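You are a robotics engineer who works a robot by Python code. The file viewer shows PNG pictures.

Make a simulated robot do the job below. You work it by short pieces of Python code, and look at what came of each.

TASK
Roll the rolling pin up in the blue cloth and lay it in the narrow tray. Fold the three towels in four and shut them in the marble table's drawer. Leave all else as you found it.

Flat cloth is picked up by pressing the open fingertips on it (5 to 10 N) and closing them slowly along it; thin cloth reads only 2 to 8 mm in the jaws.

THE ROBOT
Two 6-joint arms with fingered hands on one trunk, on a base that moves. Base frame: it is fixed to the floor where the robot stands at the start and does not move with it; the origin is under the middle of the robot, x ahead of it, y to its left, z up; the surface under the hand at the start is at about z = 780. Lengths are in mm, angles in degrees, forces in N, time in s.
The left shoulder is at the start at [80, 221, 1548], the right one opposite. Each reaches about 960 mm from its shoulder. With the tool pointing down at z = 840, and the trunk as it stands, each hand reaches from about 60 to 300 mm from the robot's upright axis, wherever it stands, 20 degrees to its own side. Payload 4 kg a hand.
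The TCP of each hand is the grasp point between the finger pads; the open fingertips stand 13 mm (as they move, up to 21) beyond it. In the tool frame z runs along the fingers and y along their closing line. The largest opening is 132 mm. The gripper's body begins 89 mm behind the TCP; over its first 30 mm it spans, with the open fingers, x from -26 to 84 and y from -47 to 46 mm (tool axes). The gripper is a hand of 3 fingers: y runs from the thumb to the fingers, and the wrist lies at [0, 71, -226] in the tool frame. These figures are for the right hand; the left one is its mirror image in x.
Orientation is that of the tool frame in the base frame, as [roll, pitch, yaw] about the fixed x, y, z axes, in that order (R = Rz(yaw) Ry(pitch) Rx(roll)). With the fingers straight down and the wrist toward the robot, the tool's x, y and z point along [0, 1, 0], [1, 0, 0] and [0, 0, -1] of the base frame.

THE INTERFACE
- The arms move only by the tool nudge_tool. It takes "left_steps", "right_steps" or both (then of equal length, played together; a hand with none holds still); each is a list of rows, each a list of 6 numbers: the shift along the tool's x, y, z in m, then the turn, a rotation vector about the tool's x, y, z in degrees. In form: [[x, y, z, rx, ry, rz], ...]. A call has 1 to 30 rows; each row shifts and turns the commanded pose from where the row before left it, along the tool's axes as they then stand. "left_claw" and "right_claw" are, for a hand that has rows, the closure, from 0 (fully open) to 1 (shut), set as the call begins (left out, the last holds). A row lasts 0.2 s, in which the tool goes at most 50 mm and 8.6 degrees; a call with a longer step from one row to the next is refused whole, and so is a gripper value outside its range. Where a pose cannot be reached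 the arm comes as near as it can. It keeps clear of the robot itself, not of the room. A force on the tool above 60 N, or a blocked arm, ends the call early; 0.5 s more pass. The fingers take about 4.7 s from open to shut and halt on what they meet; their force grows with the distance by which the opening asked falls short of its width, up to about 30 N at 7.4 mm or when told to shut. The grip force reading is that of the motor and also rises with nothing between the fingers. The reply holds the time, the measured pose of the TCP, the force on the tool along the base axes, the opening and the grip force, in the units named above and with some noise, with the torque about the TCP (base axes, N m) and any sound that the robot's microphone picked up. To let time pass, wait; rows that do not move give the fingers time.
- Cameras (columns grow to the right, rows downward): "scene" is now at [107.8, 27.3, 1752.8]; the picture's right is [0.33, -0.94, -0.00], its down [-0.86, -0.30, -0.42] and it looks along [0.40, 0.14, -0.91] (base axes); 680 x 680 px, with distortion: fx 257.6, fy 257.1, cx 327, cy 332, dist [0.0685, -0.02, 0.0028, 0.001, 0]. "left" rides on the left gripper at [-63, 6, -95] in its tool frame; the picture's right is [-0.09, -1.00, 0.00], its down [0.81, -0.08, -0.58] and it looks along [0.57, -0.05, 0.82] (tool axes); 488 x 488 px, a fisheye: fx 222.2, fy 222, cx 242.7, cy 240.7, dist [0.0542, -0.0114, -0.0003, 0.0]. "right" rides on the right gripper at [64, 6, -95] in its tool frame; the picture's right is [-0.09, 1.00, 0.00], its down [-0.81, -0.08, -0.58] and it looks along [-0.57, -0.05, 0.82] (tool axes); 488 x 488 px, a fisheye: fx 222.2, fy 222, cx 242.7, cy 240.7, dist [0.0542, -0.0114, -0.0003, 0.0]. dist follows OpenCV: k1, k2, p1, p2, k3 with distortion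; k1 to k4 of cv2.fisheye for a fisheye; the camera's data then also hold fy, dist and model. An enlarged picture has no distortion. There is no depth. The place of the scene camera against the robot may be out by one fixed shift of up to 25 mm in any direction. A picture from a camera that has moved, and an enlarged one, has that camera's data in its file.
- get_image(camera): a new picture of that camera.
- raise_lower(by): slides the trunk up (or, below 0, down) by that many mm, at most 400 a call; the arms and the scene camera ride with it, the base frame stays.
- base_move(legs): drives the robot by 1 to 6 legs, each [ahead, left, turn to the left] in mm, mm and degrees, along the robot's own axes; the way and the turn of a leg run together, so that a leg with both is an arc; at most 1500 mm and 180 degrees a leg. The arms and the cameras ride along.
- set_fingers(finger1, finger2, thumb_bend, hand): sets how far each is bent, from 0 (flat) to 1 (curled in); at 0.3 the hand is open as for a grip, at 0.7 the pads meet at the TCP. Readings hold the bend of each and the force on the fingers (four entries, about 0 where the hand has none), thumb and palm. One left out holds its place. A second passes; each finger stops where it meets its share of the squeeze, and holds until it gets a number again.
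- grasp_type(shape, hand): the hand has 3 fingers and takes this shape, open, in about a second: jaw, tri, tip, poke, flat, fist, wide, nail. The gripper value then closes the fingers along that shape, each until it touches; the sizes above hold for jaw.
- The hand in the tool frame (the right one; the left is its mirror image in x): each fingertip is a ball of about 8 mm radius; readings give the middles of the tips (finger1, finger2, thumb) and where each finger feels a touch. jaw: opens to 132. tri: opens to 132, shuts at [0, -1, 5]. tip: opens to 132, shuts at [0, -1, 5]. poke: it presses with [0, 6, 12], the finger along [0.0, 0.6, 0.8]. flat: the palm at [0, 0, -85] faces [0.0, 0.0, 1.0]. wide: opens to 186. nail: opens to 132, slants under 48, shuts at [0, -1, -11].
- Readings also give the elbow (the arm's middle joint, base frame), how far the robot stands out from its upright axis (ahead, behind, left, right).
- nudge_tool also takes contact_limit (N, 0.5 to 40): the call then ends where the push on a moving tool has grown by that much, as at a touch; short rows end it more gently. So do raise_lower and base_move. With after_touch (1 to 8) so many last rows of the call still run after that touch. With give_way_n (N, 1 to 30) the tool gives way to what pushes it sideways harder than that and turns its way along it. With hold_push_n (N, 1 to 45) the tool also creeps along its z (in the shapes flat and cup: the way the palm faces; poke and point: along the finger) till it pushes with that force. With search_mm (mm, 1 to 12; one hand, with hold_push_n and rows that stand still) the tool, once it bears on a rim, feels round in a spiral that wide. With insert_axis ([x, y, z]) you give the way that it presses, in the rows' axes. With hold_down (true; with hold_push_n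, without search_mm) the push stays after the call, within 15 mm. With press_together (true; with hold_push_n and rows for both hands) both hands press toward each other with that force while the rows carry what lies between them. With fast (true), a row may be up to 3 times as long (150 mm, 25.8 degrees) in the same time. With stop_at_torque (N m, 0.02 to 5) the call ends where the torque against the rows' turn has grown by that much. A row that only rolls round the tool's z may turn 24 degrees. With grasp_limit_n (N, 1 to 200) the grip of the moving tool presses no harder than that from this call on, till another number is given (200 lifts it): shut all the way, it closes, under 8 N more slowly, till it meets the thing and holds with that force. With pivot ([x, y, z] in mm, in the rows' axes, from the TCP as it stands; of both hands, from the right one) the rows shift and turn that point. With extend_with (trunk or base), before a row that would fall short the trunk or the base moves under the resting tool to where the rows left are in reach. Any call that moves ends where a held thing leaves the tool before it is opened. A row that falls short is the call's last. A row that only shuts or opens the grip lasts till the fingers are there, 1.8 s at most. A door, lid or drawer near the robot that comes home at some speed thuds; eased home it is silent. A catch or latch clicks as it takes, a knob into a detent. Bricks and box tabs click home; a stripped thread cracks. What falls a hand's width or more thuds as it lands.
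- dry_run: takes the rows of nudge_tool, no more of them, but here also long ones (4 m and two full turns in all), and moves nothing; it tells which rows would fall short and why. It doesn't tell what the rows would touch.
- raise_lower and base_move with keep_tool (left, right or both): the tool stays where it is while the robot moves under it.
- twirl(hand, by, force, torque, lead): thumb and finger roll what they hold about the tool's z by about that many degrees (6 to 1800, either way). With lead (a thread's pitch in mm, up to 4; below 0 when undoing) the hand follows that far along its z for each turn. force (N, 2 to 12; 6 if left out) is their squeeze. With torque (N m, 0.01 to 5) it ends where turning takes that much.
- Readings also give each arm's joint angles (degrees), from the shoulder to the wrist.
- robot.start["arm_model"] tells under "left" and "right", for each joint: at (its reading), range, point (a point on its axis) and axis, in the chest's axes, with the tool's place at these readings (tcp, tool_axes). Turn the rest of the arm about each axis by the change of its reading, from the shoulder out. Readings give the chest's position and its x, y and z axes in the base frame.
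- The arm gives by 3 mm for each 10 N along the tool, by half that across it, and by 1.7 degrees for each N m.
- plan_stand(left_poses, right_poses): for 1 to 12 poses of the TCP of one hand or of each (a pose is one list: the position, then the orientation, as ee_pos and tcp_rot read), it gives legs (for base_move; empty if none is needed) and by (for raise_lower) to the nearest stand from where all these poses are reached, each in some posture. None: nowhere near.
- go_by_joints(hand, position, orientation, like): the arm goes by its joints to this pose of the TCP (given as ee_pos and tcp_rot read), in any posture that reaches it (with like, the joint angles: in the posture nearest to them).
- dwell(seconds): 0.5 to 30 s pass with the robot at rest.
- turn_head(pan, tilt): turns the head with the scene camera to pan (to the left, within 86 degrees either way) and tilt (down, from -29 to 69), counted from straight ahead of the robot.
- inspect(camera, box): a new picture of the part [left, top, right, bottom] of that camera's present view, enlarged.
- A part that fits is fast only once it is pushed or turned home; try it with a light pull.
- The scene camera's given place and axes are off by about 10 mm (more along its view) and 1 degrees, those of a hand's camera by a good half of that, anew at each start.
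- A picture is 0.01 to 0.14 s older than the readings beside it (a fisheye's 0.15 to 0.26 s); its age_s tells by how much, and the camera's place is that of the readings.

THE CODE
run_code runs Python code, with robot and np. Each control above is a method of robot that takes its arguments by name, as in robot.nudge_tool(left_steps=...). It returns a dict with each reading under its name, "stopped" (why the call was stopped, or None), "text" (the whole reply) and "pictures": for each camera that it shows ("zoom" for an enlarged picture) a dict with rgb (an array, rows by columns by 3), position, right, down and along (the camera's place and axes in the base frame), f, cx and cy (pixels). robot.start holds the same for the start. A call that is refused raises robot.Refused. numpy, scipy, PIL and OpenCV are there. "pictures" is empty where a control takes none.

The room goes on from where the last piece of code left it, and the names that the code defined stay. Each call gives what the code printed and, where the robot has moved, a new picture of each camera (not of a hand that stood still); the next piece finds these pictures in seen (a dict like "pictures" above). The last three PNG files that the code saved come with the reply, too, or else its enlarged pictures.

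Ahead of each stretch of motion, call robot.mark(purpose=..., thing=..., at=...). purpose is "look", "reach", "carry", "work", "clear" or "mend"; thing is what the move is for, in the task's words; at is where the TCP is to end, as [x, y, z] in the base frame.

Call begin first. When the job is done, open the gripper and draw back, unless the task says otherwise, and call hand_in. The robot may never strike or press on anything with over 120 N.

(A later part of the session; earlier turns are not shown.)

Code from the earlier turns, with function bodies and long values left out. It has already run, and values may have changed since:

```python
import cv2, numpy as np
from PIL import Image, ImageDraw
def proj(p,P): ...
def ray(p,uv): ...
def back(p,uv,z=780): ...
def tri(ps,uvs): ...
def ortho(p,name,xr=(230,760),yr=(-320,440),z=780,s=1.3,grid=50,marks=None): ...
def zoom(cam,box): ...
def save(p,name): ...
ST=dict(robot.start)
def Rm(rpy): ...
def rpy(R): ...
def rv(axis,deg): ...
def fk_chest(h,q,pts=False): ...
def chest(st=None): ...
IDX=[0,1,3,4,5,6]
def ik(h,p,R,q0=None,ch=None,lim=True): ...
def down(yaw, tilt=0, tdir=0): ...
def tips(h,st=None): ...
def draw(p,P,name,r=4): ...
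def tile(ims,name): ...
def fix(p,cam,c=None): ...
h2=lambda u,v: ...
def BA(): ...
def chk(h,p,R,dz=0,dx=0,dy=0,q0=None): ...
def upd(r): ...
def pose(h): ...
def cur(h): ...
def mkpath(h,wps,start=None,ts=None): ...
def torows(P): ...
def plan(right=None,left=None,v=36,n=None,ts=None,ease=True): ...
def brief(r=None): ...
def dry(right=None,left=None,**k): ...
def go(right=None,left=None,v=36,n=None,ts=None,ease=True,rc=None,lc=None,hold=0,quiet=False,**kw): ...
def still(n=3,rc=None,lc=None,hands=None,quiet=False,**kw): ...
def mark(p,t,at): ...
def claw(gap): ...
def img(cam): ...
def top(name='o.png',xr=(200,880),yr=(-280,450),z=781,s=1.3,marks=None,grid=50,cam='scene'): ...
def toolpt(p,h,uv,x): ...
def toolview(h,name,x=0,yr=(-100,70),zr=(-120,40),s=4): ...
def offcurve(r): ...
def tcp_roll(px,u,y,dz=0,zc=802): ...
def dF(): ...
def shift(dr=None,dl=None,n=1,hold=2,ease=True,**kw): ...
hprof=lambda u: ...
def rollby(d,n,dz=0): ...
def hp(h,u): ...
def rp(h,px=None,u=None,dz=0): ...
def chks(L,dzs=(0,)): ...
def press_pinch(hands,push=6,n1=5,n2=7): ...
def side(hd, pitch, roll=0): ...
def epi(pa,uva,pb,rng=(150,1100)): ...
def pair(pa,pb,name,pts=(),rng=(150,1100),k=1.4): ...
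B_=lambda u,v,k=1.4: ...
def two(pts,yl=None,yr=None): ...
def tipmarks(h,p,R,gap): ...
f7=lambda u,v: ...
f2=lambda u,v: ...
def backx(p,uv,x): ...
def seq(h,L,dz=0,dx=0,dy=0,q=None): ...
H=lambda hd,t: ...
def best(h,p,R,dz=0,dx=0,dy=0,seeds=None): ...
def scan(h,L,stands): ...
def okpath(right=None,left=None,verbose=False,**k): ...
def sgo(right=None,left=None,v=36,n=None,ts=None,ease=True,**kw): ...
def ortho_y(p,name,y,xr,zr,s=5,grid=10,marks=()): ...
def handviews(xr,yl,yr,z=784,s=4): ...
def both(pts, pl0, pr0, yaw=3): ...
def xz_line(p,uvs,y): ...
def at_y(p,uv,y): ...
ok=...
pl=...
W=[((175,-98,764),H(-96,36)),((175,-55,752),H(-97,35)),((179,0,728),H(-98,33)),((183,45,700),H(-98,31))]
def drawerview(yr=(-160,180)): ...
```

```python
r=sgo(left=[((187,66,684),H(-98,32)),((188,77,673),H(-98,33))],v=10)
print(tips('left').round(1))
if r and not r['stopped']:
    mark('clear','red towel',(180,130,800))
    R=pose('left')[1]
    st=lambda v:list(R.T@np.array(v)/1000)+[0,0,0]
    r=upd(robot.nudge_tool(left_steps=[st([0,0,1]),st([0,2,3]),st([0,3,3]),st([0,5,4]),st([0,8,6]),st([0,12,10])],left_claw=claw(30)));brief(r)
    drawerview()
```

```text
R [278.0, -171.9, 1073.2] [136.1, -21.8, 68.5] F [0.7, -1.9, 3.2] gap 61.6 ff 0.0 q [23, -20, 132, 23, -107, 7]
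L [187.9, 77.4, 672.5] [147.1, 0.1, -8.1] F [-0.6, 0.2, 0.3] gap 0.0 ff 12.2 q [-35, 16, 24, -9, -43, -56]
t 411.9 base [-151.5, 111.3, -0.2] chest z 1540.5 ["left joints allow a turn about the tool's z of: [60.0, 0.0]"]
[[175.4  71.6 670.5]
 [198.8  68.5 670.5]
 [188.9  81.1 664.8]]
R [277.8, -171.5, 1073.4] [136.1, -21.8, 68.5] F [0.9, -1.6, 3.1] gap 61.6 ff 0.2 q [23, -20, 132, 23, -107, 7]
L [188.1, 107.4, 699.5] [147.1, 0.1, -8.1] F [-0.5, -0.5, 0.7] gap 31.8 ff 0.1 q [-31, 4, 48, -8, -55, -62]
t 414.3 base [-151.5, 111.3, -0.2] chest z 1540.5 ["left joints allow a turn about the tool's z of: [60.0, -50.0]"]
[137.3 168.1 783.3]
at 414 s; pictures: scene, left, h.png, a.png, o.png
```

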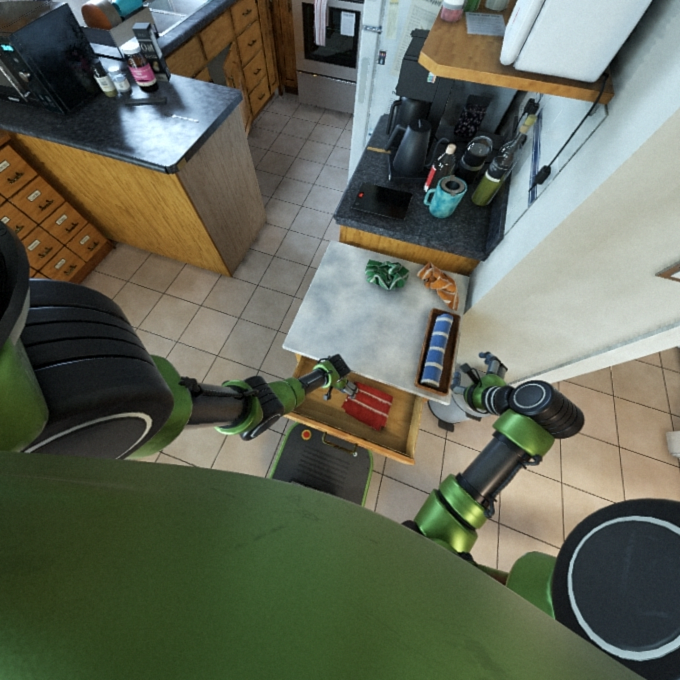

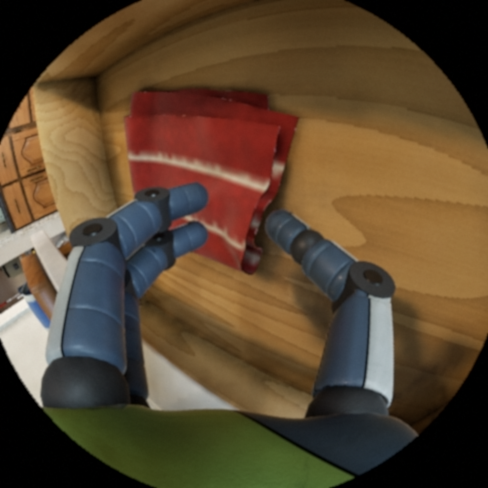

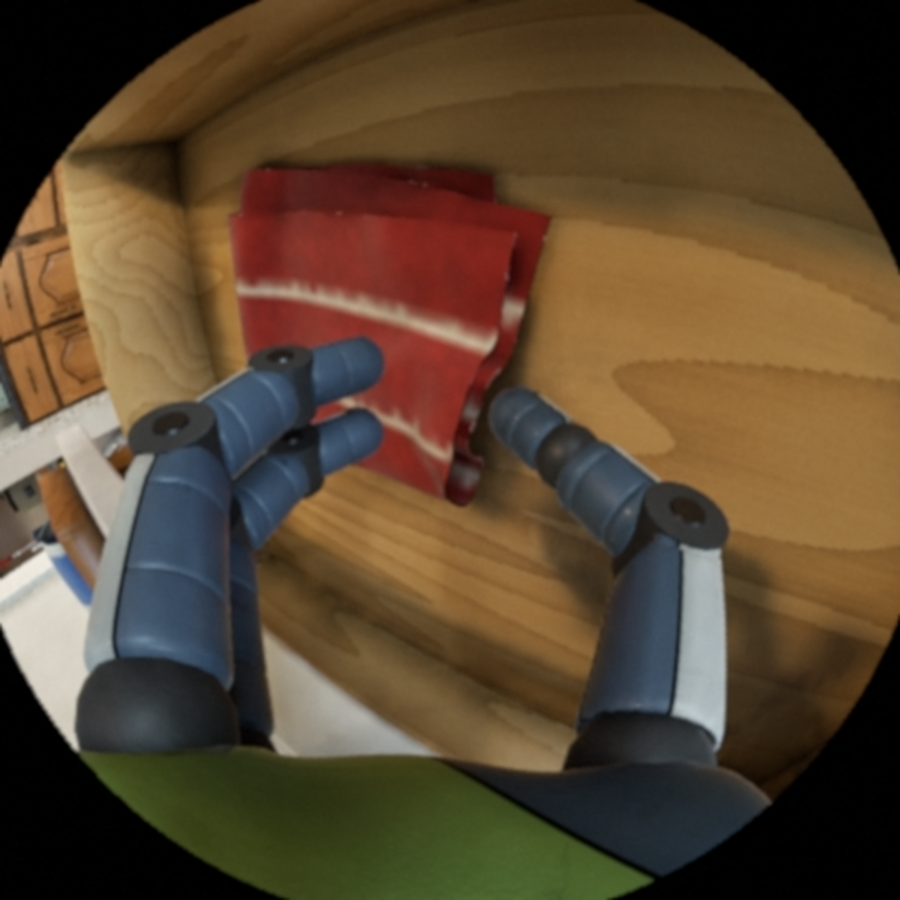

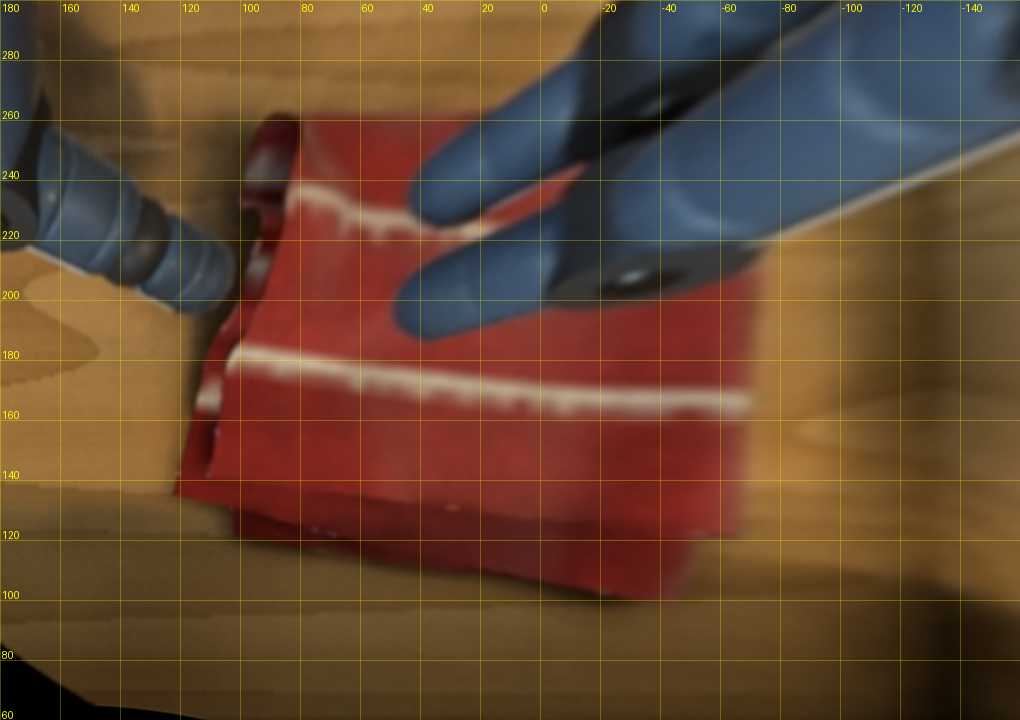

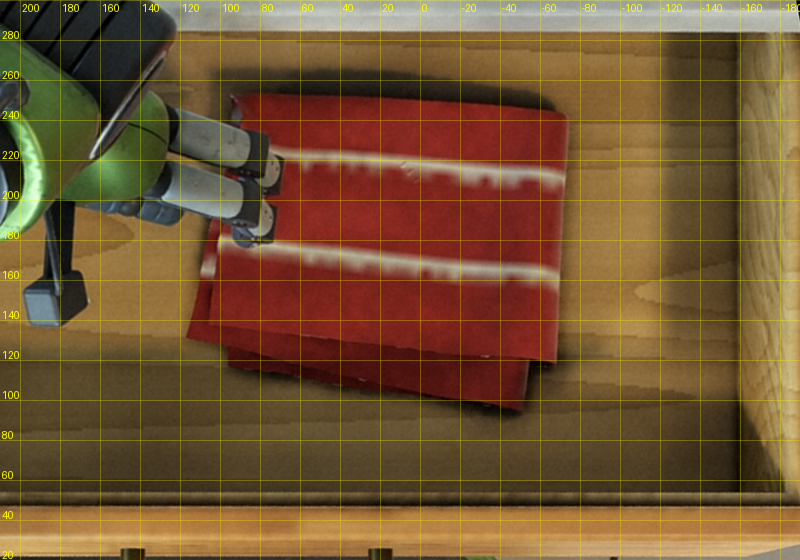

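```python
ps=fix(zoom('scene',[355,245,417,307]),'scene')
ortho(ps,'a.png',xr=(630,850),yr=(-20,230),z=790,s=4.2,grid=20)
ps2=fix(zoom('scene',[405,255,470,320]),'scene')
ortho(ps2,'b.png',xr=(630,880),yr=(-250,10),z=790,s=4,grid=20)
pr=fix(zoom('right',[160,0,300,140]),'right');Image.fromarray(pr['rgb']).resize((976,976),Image.LANCZOS).save('h.png')
```

```text
at 414 s; pictures: a.png, b.png, h.png
```

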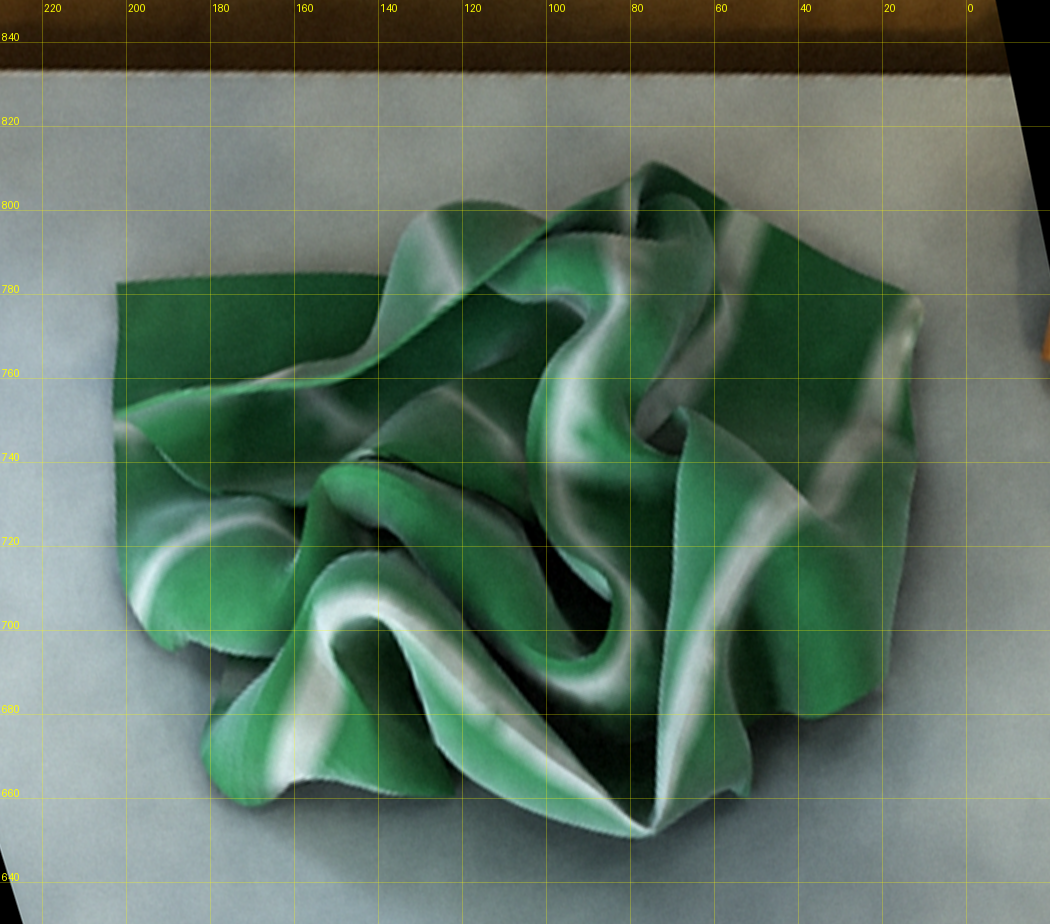

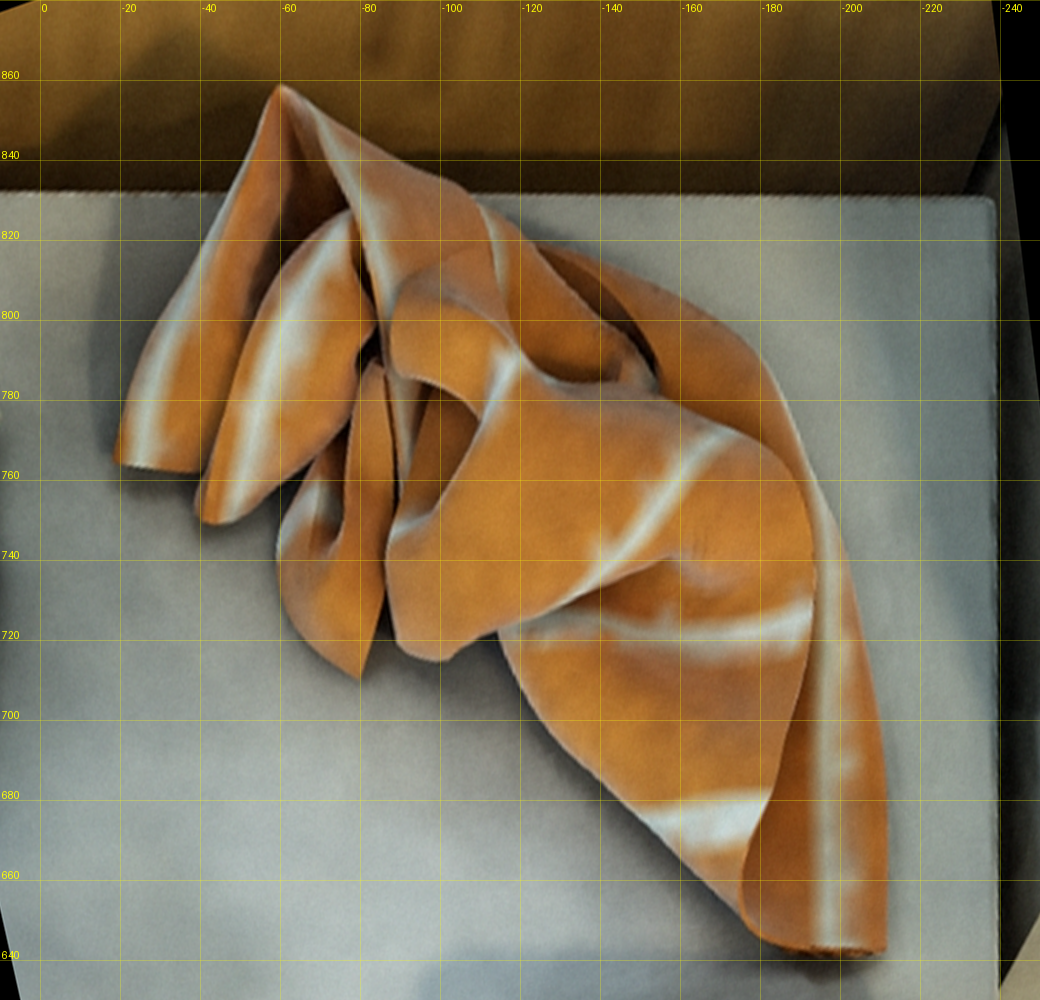

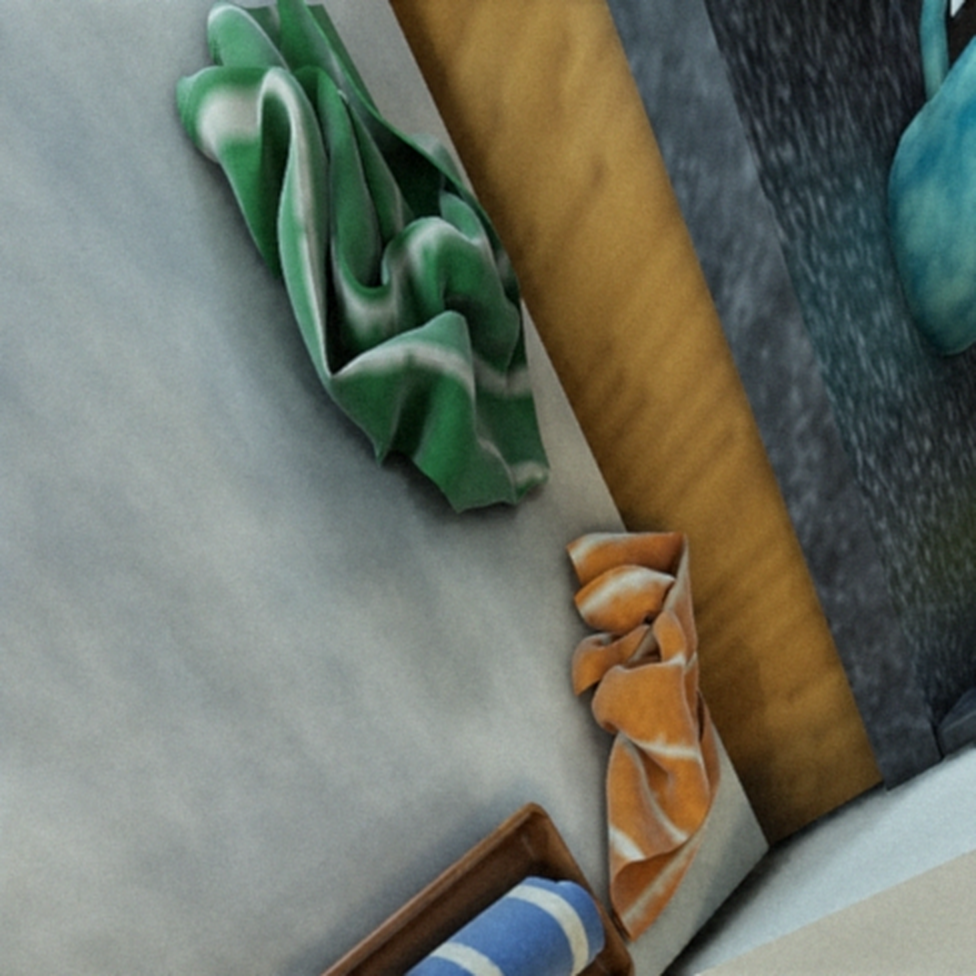

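```python
cz=chest()[0][2];bx=ST['base'][0] if 'base' in ST else None
print([k for k in ST if 'base' in k],cz)
dx=-12+151.5
for c in (1420,1380,1340,1300,1260):
    out=[]
    for R_ in (down(-90),down(-90,8,0),down(-110),down(-135)):
        q,e=best('left',(772,172,796),R_,c-cz,dx,0,seeds=[[-10,40,0,40,-30,-90,-60],[-10,20,0,70,-30,-90,-90]]);out.append((q[IDX].round().tolist(),round(e)))
    print(c,out)
ps=fix(zoom('scene',[330,170,470,310]),'scene');save(ps,'z.png')
```

```text
[] 1540.5
1420 [([-17.0, 54.0, 12.0, -39.0, -73.0, -58.0], 97), ([-18.0, 53.0, 12.0, -42.0, -70.0, -52.0], 78), ([-17.0, 54.0, 12.0, -44.0, -63.0, -72.0], 81), ([-17.0, 53.0, 12.0, -47.0, -48.0, -91.0], 61)]
1380 [([-17.0, 57.0, 12.0, -38.0, -77.0, -61.0], 82), ([-18.0, 56.0, 12.0, -41.0, -73.0, -55.0], 62), ([-18.0, 57.0, 12.0, -43.0, -66.0, -75.0], 65), ([-17.0, 56.0, 12.0, -45.0, -52.0, -94.0], 44)]
1340 [([-17.0, 60.0, 12.0, -38.0, -80.0, -63.0], 67), ([-18.0, 59.0, 12.0, -41.0, -77.0, -57.0], 47), ([-18.0, 59.0, 12.0, -42.0, -70.0, -77.0], 50), ([-17.0, 59.0, 12.0, -43.0, -55.0, -97.0], 29)]
1300 [([-17.0, 63.0, 12.0, -38.0, -84.0, -65.0], 55), ([-18.0, 62.0, 12.0, -40.0, -80.0, -59.0], 34), ([-18.0, 62.0, 12.0, -41.0, -73.0, -80.0], 37), ([-17.0, 62.0, 12.0, -41.0, -59.0, -100.0], 15)]
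1260 [([-18.0, 66.0, 12.0, -38.0, -87.0, -67.0], 44), ([-18.0, 65.0, 12.0, -40.0, -84.0, -62.0], 22), ([-18.0, 65.0, 12.0, -41.0, -77.0, -82.0], 26), ([-17.0, 65.0, 12.0, -40.0, -62.0, -103.0], 4)]
at 414 s; pictures: z.png
```

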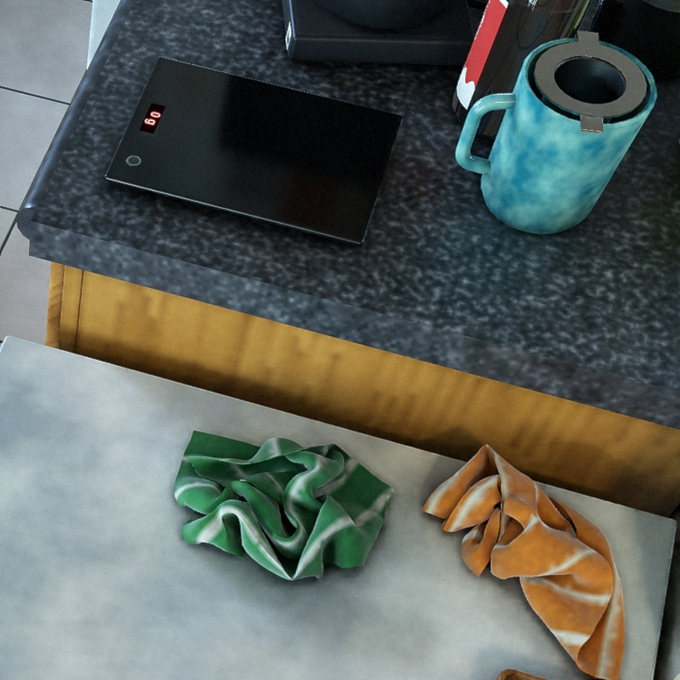

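```python
for c in (1540,1500,1460,1420):
    out=[]
    for p_,R_ in (((675,140,800),down(0,45,0)),((675,140,800),down(0,58,0)),((675,140,800),H(20,50)),((675,140,797),down(20,20,20))):
        q,e=best('right',p_,R_,c-cz,dx,0,seeds=[[-20,30,0,50,10,-80,20]]);out.append((q[IDX].round().tolist(),round(e)))
    print(c,out)
# triangulate the near corner from the scene camera and the right hand's camera
ps=fix(zoom('scene',[355,250,410,305]),'scene');pr=fix(zoom('right',[160,0,240,80]),'right')
pair(ps,pr,'h.png',pts=[tuple(proj(ps,[[660,122,790]])[0]),tuple(proj(ps,[[664,163,790]])[0]),tuple(proj(ps,[[652,77,790]])[0]),tuple(proj(ps,[[750,202,790]])[0])],rng=(900,1300),k=1.8)
```

```text
1540 [([-27.0, 40.0, 12.0, -2.0, -46.0, 27.0], 48), ([-29.0, 37.0, 12.0, -13.0, -33.0, 37.0], 43), ([-23.0, 38.0, 12.0, -1.0, -40.0, 4.0], 37), ([-23.0, 44.0, 12.0, 1.0, -69.0, 2.0], 89)]
1500 [([-27.0, 43.0, 12.0, -2.0, -49.0, 28.0], 22), ([-29.0, 39.0, 12.0, -14.0, -36.0, 39.0], 14), ([-24.0, 41.0, 12.0, -1.0, -43.0, 4.0], 9), ([-23.0, 47.0, 12.0, 1.0, -73.0, 2.0], 67)]
1460 [([-27.0, 41.0, 22.0, -3.0, -58.0, 28.0], 0), ([-29.0, 31.0, 34.0, -11.0, -50.0, 36.0], 0), ([-24.0, 31.0, 37.0, -1.0, -59.0, 4.0], 0), ([-23.0, 50.0, 12.0, 1.0, -78.0, 2.0], 47)]
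1420 [([-27.0, 33.0, 44.0, -2.0, -72.0, 28.0], 0), ([-29.0, 26.0, 50.0, -10.0, -61.0, 33.0], 0), ([-24.0, 27.0, 52.0, -1.0, -69.0, 4.0], 0), ([-23.0, 53.0, 12.0, 1.0, -82.0, 2.0], 28)]
at 414 s; pictures: h.png
```

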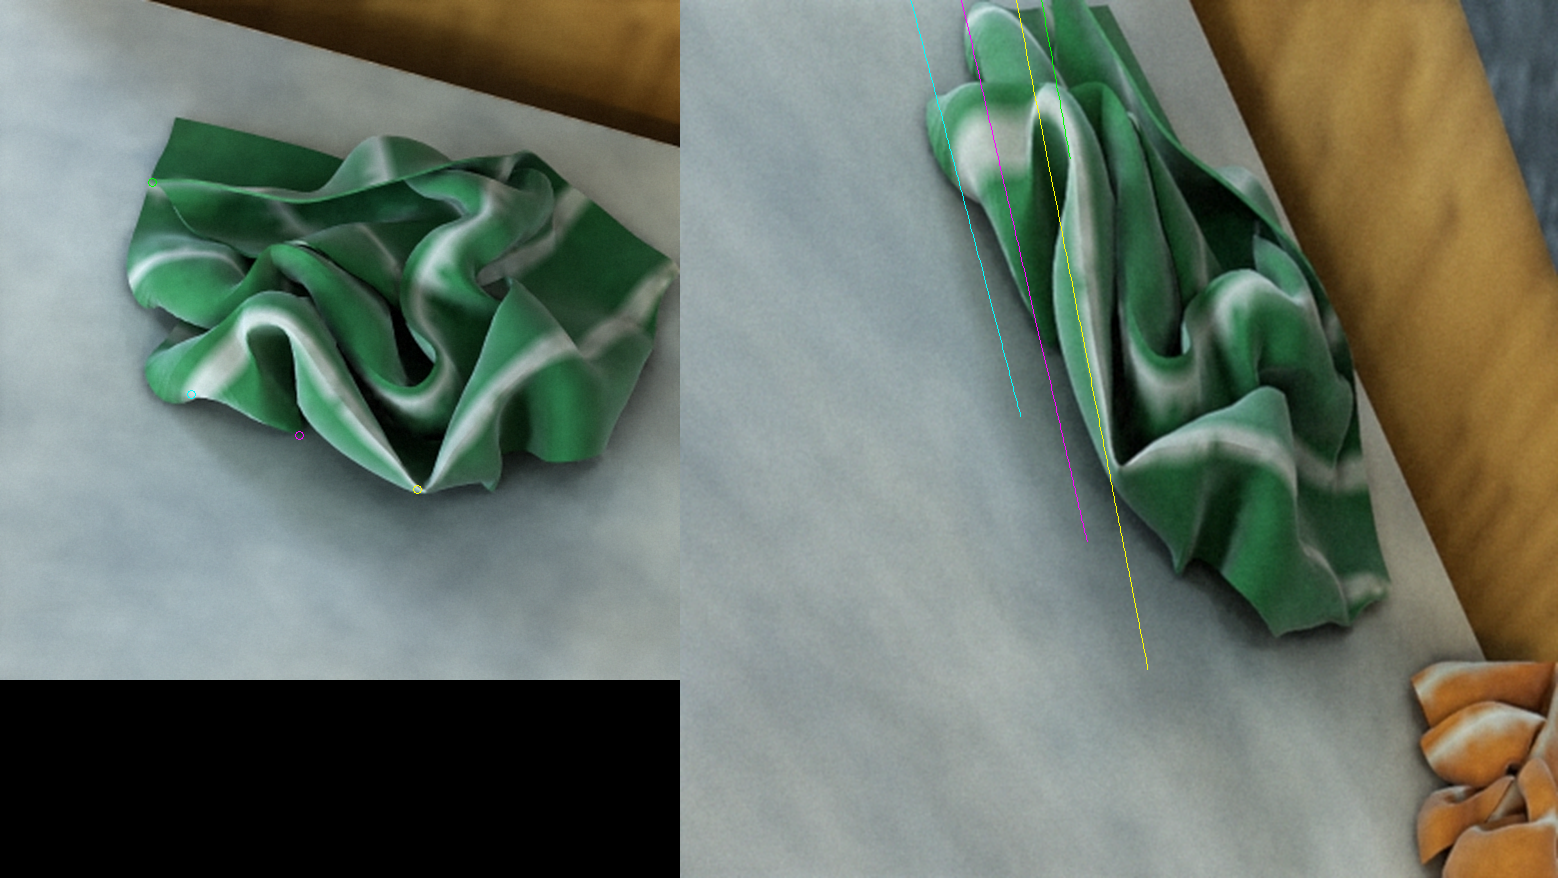

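```python
mark('reach','green towel',(570,110,860))
WL=[((183,170,790),H(-92,36)),((195,260,900),H(-70,44)),((290,340,985),H(-40,52))]
WR=[((310,-150,1060),down(-22,50,0)),((370,-20,1010),down(-8,53,0)),((431,110,962),down(0,55,0))]
r=sgo(left=WL,right=WR,rc=claw(40),lc=claw(34))
if r and not r['stopped']:
    r=upd(robot.base_move(legs=[[136,0,0]]));r=upd(robot.raise_lower(by=-100));brief(r)
    ps=fix(zoom('scene',[360,250,425,315]),'scene');pr=fix(img('right'),'right');pl=fix(img('left'),'left')
    uv=proj(pr,[[680,135,800]])[0];print(uv)
    zr=fix(zoom('right',[uv[0]-70,uv[1]-70,uv[0]+70,uv[1]+70]),'right')
    uv=proj(pl,[[700,135,800]])[0];print(uv)
    zl=fix(zoom('left',[uv[0]-60,uv[1]-60,uv[0]+60,uv[1]+60]),'left')
    tile([Image.fromarray(zl['rgb']).resize((900,900),Image.LANCZOS),Image.fromarray(zr['rgb']).resize((900,900),Image.LANCZOS)],'h.png')
```

```text
R [431.0, 111.0, 962.6] [124.8, -0.1, 89.9] F [0.3, -2.4, 3.0] gap 39.9 ff 0.1 q [-32, 6, 87, -8, -80, 33]
L [290.4, 340.9, 983.5] [128.0, 0.1, 49.9] F [0.4, 0.2, 0.8] gap 35.3 ff 0.1 q [21, -17, 114, 10, -92, -60]
t 418.4 base [-151.5, 111.3, -0.2] chest z 1540.5 ["left joints allow a turn about the tool's z of: [30.0, -60.0]", "right joints allow a turn about the tool's z of: [110.0, -220.0]"]
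R [566.4, 110.3, 863.1] [124.8, -0.1, 89.8] F [0.6, -2.0, 3.3] gap 39.9 ff 0.1 q [-32, 6, 87, -8, -80, 33]
L [425.0, 340.7, 885.0] [128.0, 0.1, 49.9] F [0.3, 0.3, 1.7] gap 35.3 ff 0.1 q [21, -17, 115, 10, -92, -60]
t 422.3 base [-11.5, 107.1, -0.4] chest z 1440.6 []
[250.3 136.9]
[164.3 140.1]
at 422 s; pictures: scene, right, left, h.png
```

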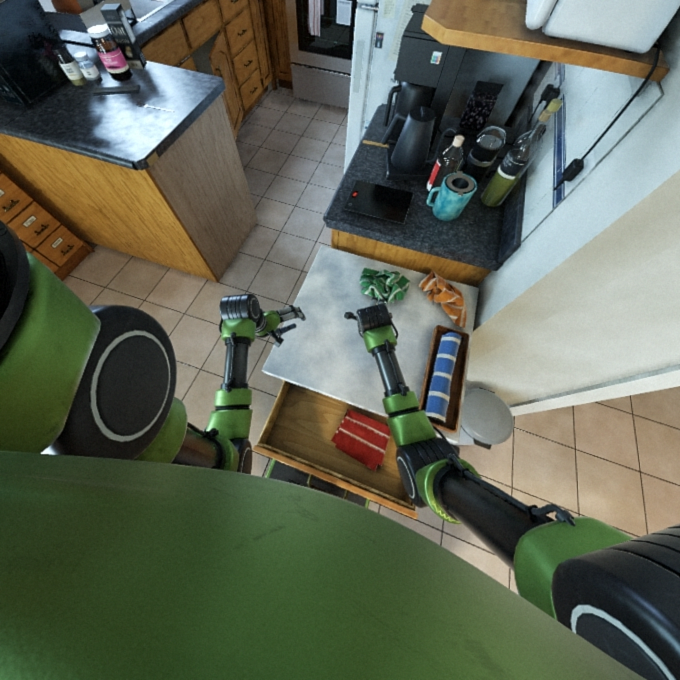

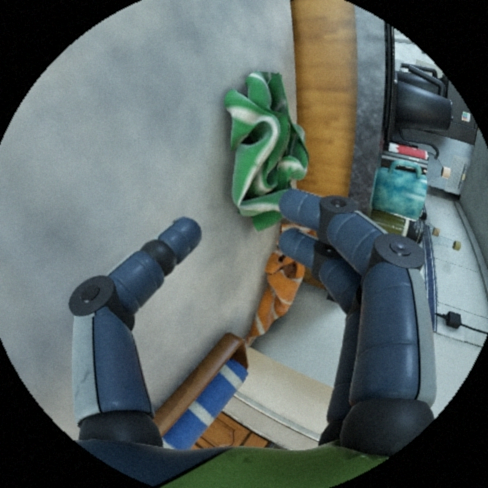

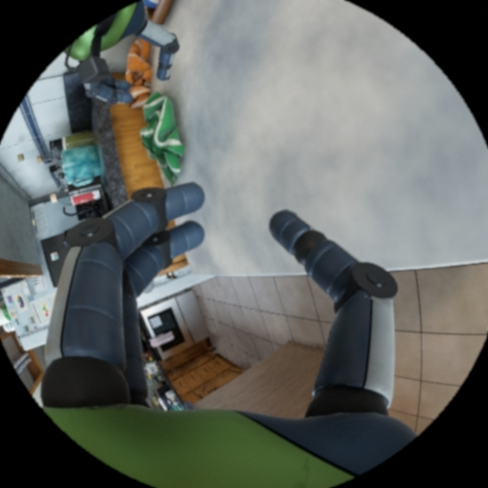

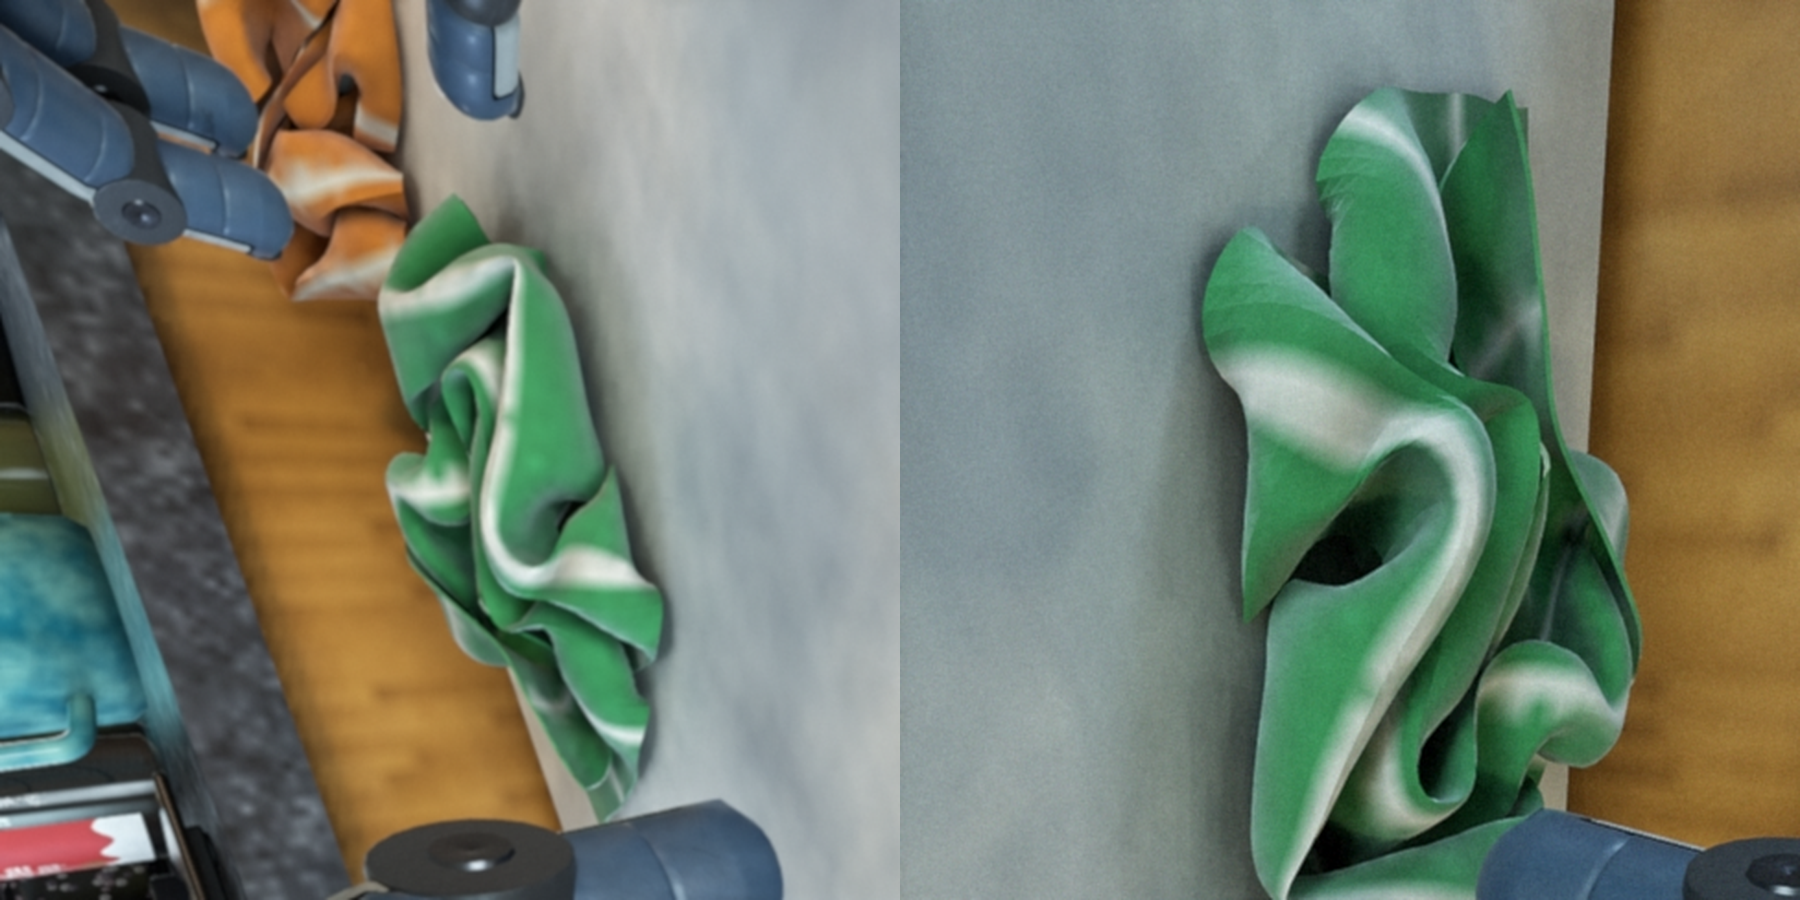

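```python
ps=fix(zoom('scene',[355,255,395,295]),'scene')
uv=proj(pr,[[750,170,805]])[0]
zr=fix(zoom('right',[uv[0]-40,uv[1]-40,uv[0]+40,uv[1]+40]),'right')
A_=Image.fromarray(ps['rgb']).resize((952,952),Image.LANCZOS);B_=Image.fromarray(zr['rgb']).resize((952,952),Image.LANCZOS)
tile([A_,B_],'h.png');print(ps['rgb'].shape,zr['rgb'].shape)
```

```text
(680, 680, 3) (488, 488, 3)
at 422 s; pictures: h.png
```

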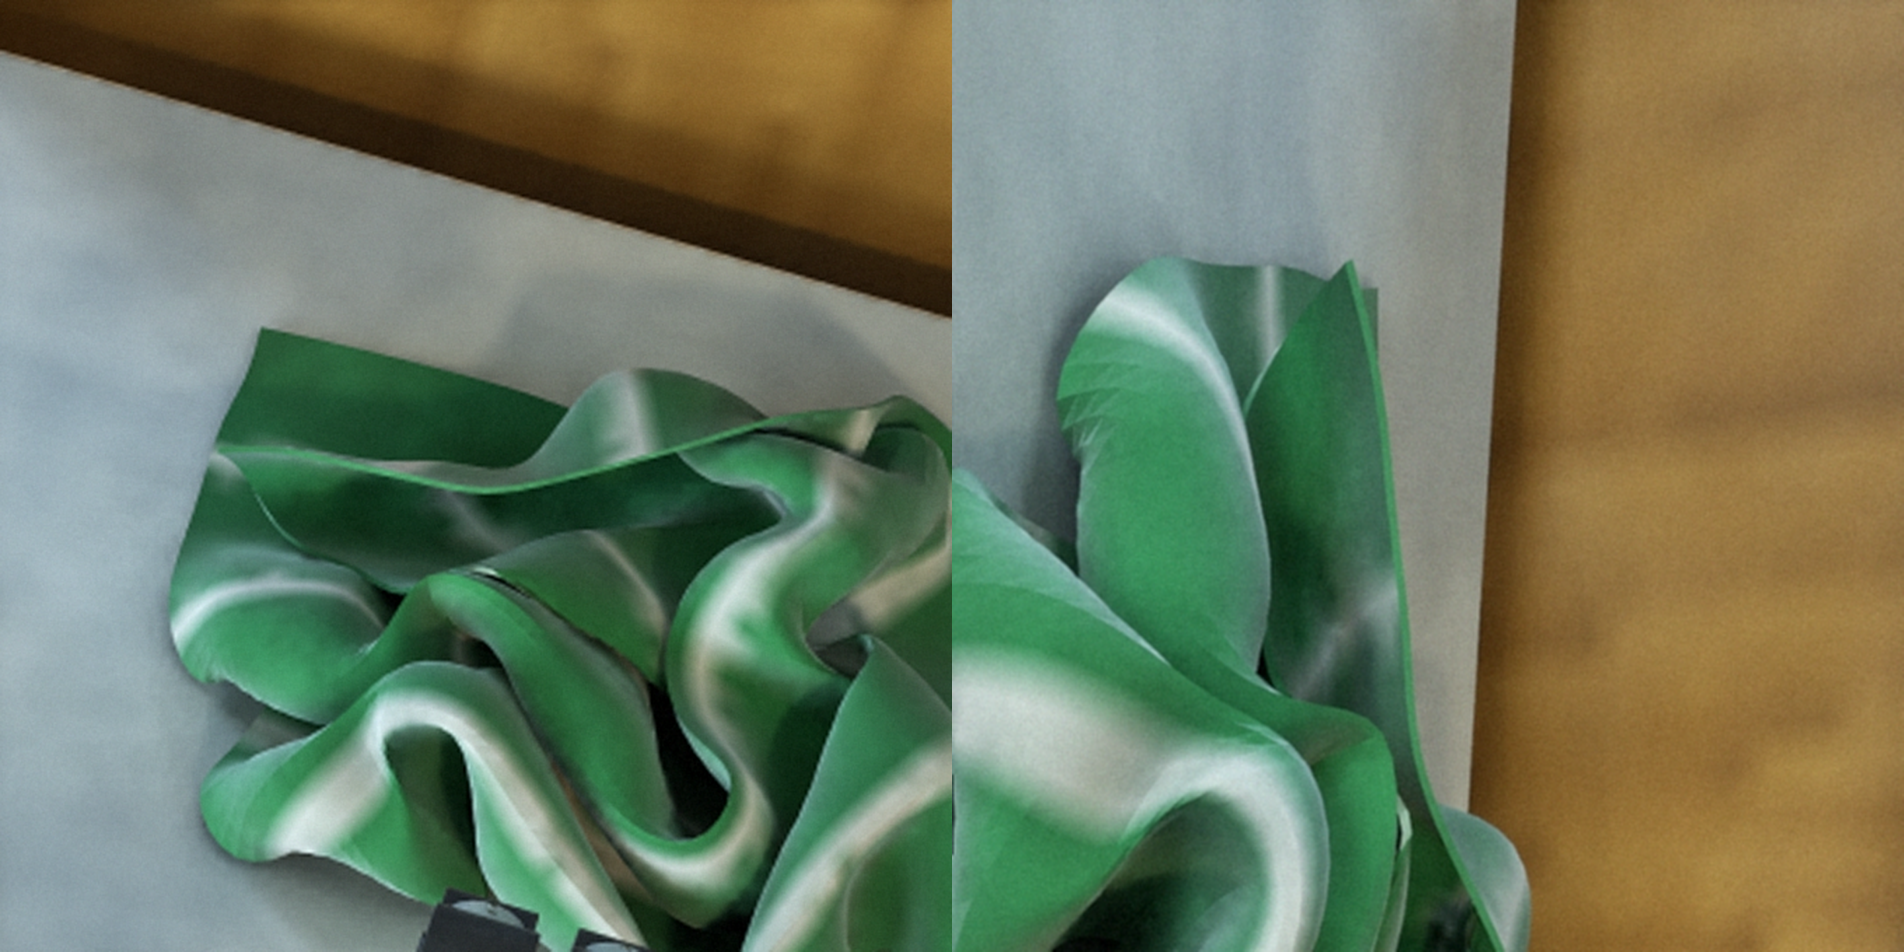

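```python
def T(a,b,ka=952/680,kb=952/488): 
    X,e=tri([ps,zr],[[np.array(a)/ka],[np.array((b[0]-952,b[1]))/kb]]);return X.round(1),e
print('C',T((213,451),(1351,262)))
print('stripe on hem',T((432,483),(1398,588)))
print('A',T((262,327),(1378,288)))
print('lobe stripe end',T((178,645),(1100,305)))
# curve matching: for scene points find best match on a polyline in the right view
def match(a,poly):
    P=np.array(poly,float);Q=np.concatenate([np.linspace(p,q,30) for p,q in zip(P,P[1:])])
    res=[T(a,q) for q in Q];i=int(np.argmin([sum(r[1]) for r in res]));return res[i]
hem=[(1351,262),(1368,340),(1385,450),(1398,588),(1412,720),(1432,800),(1470,880),(1500,945)]
for a in [(280,452),(350,462),(500,490),(600,468),(700,440)]: print('hem',a,match(a,hem))
low=[(1351,262),(1310,310),(1270,362),(1247,410)]
for a in [(235,467),(255,497),(280,533)]: print('low',a,match(a,low))
ridge=[(1170,258),(1200,310),(1235,400),(1255,480),(1270,580),(1258,670)]
for a in [(220,560),(270,545),(330,562),(380,610)]: print('lobe top',a,match(a,ridge))
cz=chest()[0][2]
for c in (1440,1400,1370,1340):
    out=[]
    for R_ in (down(0,35,0),down(0,45,0),down(0,55,0),down(0,45,-25)):
        q,e=best('left',(742,180,797),R_,c-cz,seeds=[[-10,30,0,50,0,-80,10]]);out.append((q[IDX].round().tolist(),round(e)))
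    print(c,out)
```

```text
C (array([741.4, 200.6, 804.2]), [0.0, 0.0])
stripe on hem (array([745. , 162.1, 809.5]), [4.9, 4.9])
A (array([788.9, 202.4, 785.6]), [0.7, 0.7])
lobe stripe end (array([703.6, 196.1, 791.2]), [1.0, 1.0])
hem (280, 452) (array([743.6, 187.8, 806.9]), [0.0, 0.0])
hem (350, 462) (array([744. , 173.8, 809.4]), [0.0, 0.0])
hem (500, 490) (array([741.5, 143.8, 817. ]), [0.0, 0.0])
hem (600, 468) (array([747.7, 126.6, 824. ]), [0.0, 0.0])
hem (700, 440) (array([767.8, 114.2, 817.5]), [4.5, 4.5])
low (235, 467) (array([746.9, 196.3, 793.9]), [0.0, 0.0])
low (255, 497) (array([744.7, 190.8, 789.3]), [0.0, 0.0])
low (280, 533) (array([735.4, 185.6, 792.5]), [2.2, 2.2])
lobe top (220, 560) (array([723.3, 192.7, 795.1]), [0.1, 0.1])
lobe top (270, 545) (array([730.1, 184.3, 795.1]), [0.0, 0.0])
lobe top (330, 562) (array([726.7, 171.7, 799.8]), [0.1, 0.1])
lobe top (380, 610) (array([716.1, 159.6, 803.9]), [0.7, 0.7])
1440 [([-14.0, 50.0, 12.0, 1.0, -65.0, 13.0], 26), ([-14.0, 48.0, 12.0, -1.0, -54.0, 15.0], 8), ([-15.0, 38.0, 25.0, -5.0, -49.0, 18.0], 0), ([-7.0, 47.0, 12.0, 20.0, -58.0, -10.0], 13)]
1400 [([-14.0, 53.0, 12.0, 1.0, -69.0, 13.0], 7), ([-14.0, 39.0, 36.0, -1.0, -70.0, 15.0], 0), ([-15.0, 32.0, 45.0, -4.0, -62.0, 17.0], 0), ([-7.0, 42.0, 30.0, 18.0, -70.0, -5.0], 0)]
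1370 [([-14.0, 47.0, 29.0, 1.0, -81.0, 14.0], 0), ([-14.0, 36.0, 46.0, -1.0, -77.0, 15.0], 0), ([-15.0, 29.0, 54.0, -4.0, -69.0, 17.0], 0), ([-7.0, 38.0, 43.0, 18.0, -78.0, -3.0], 0)]
1340 [([-14.0, 44.0, 40.0, 1.0, -89.0, 14.0], 0), ([-14.0, 35.0, 54.0, -1.0, -84.0, 15.0], 0), ([-15.0, 28.0, 61.0, -4.0, -75.0, 16.0], 0), ([-7.0, 36.0, 51.0, 17.0, -85.0, -1.0], 0)]
at 422 s; pictures: none, as the robot has not moved
```

```python
RG=down(0,35,0);PG=np.array([743,180,799.])
pre=PG-38*RG[:,2]
mark('reach','green towel',tuple(PG))
WL=[((560,270,915),H(-20,45)),((680,190,915),down(0,37,0)),(pre+[0,0,70],RG)]
WR=[((500,20,915),down(5,55,5)),((440,-70,965),down(15,58,15))]
r=sgo(left=WL,right=WR,lc=claw(17),rc=claw(30))
if r and not r['stopped']:
    r=upd(robot.raise_lower(by=-70));brief(r);print(tips('left').round(1))
    pl=fix(img('left'),'left');uv=proj(pl,[[743,180,800]])[0];print(uv)
    zl=fix(zoom('left',[uv[0]-75,uv[1]-75,uv[0]+75,uv[1]+75]),'left')
    I=Image.fromarray(zl['rgb']).resize((976,976),Image.LANCZOS);D=ImageDraw.Draw(I)
    for X in [(741.4,200.6,804.2),(743.6,187.8,806.9),(744,173.8,809.4),(741.5,143.8,817),(744.7,190.8,789.3)]:
        u=proj(zl,[X])[0]*2;D.ellipse([u[0]-4,u[1]-4,u[0]+4,u[1]+4],outline=(255,255,0))
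    for t in([12,16.5,5],[-12,16.5,5],[0,-16.5,4]):
        u=proj(zl,[PG+RG@np.array(t)])[0]*2;D.ellipse([u[0]-6,u[1]-6,u[0]+6,u[1]+6],outline=(255,0,255),width=2)
    I.save('h.png')
```

```text
R [439.3, -70.3, 964.4] [121.9, -0.1, 105.1] F [0.8, -2.1, 2.7] gap 28.3 ff 0.0 q [-1, -24, 130, 4, -89, -14]
L [721.7, 178.9, 898.6] [144.8, -0.3, 90.0] F [0.7, 0.0, 1.1] gap 16.4 ff 0.0 q [-14, 37, 52, 1, -94, 15]
t 425.8 base [-11.5, 107.1, -0.4] chest z 1440.8 ["left joints allow a turn about the tool's z of: [180.0, -150.0]", "right joints allow a turn about the tool's z of: [60.0, -140.0]"]
R [440.3, -69.6, 895.2] [121.8, 0.0, 105.1] F [0.7, -2.4, 3.2] gap 28.3 ff 0.0 q [-1, -24, 130, 4, -89, -14]
L [721.4, 179.0, 828.9] [144.8, -0.3, 90.0] F [0.8, -0.2, 1.0] gap 16.4 ff 0.1 q [-14, 37, 53, 1, -94, 15]
t 427.2 base [-11.5, 107.1, -0.4] chest z 1370.7 []
[[737.1 166.7 833.9]
 [736.9 190.7 834.2]
 [709.7 179.1 816.2]]
[236.4 197.1]
at 427 s; pictures: scene, right, left, h.png
```

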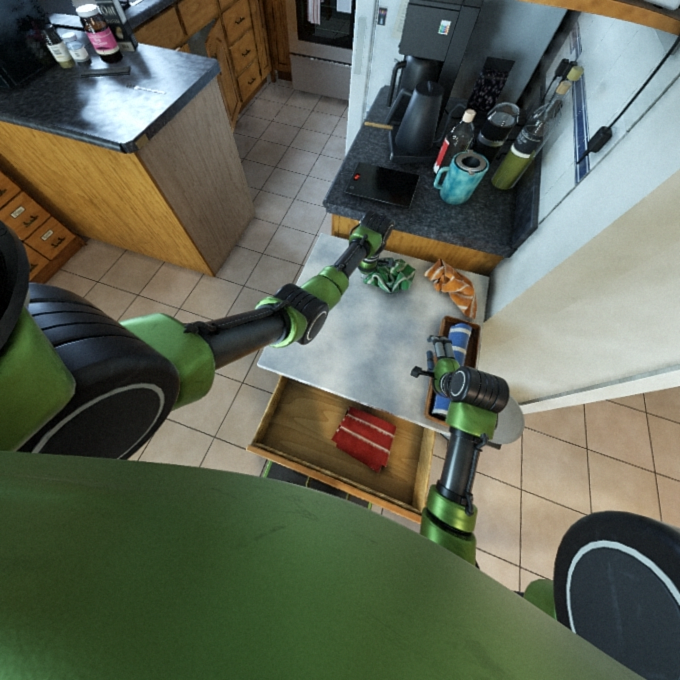

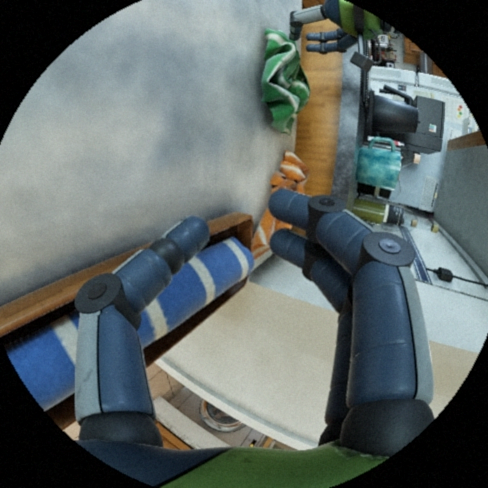

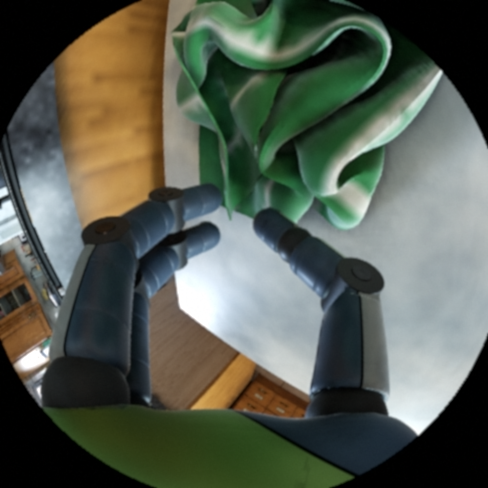

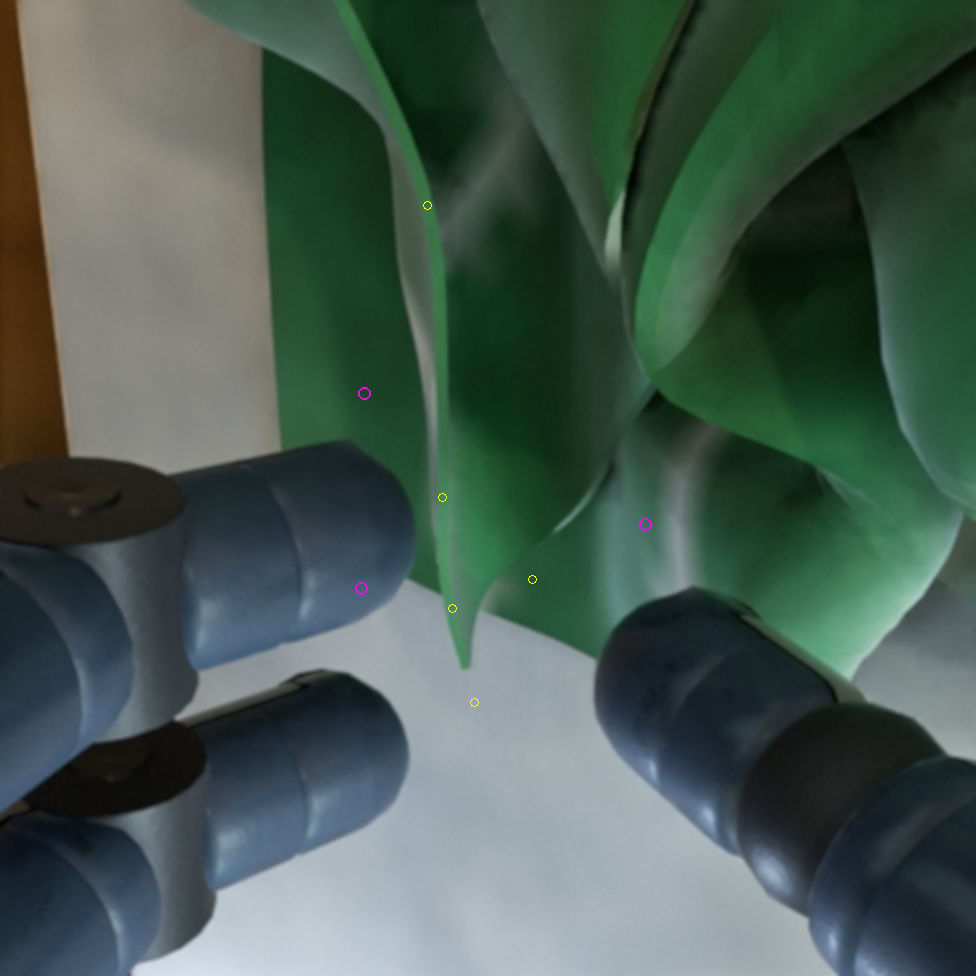

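```python
r=go(left=[((735,181,816),RG),((742,181,804.5),RG)],v=10,hold=1);print(tips('left').round(1))
zl=zoom('left',[160,130,330,300]);I1=Image.fromarray(zl['rgb']).resize((900,900),Image.LANCZOS);I1.save('h.png')
```

```text
R [439.9, -69.6, 894.3] [121.9, -0.1, 105.2] F [0.5, -2.3, 3.0] gap 28.3 ff 0.0 q [-1, -24, 130, 4, -89, -14]
L [742.1, 181.4, 804.6] [145.1, 0.3, 90.0] F [0.5, 0.3, 1.6] gap 16.4 ff 0.0 q [-13, 44, 36, 2, -85, 13]
t 429.2 base [-11.5, 107.1, -0.4] chest z 1370.8 ["left joints allow a turn about the tool's z of: [180.0, -150.0]"]
[[757.8 169.1 809.6]
 [757.7 193.1 809.7]
 [730.3 181.3 792. ]]
at 429 s; pictures: scene, left, h.png
```

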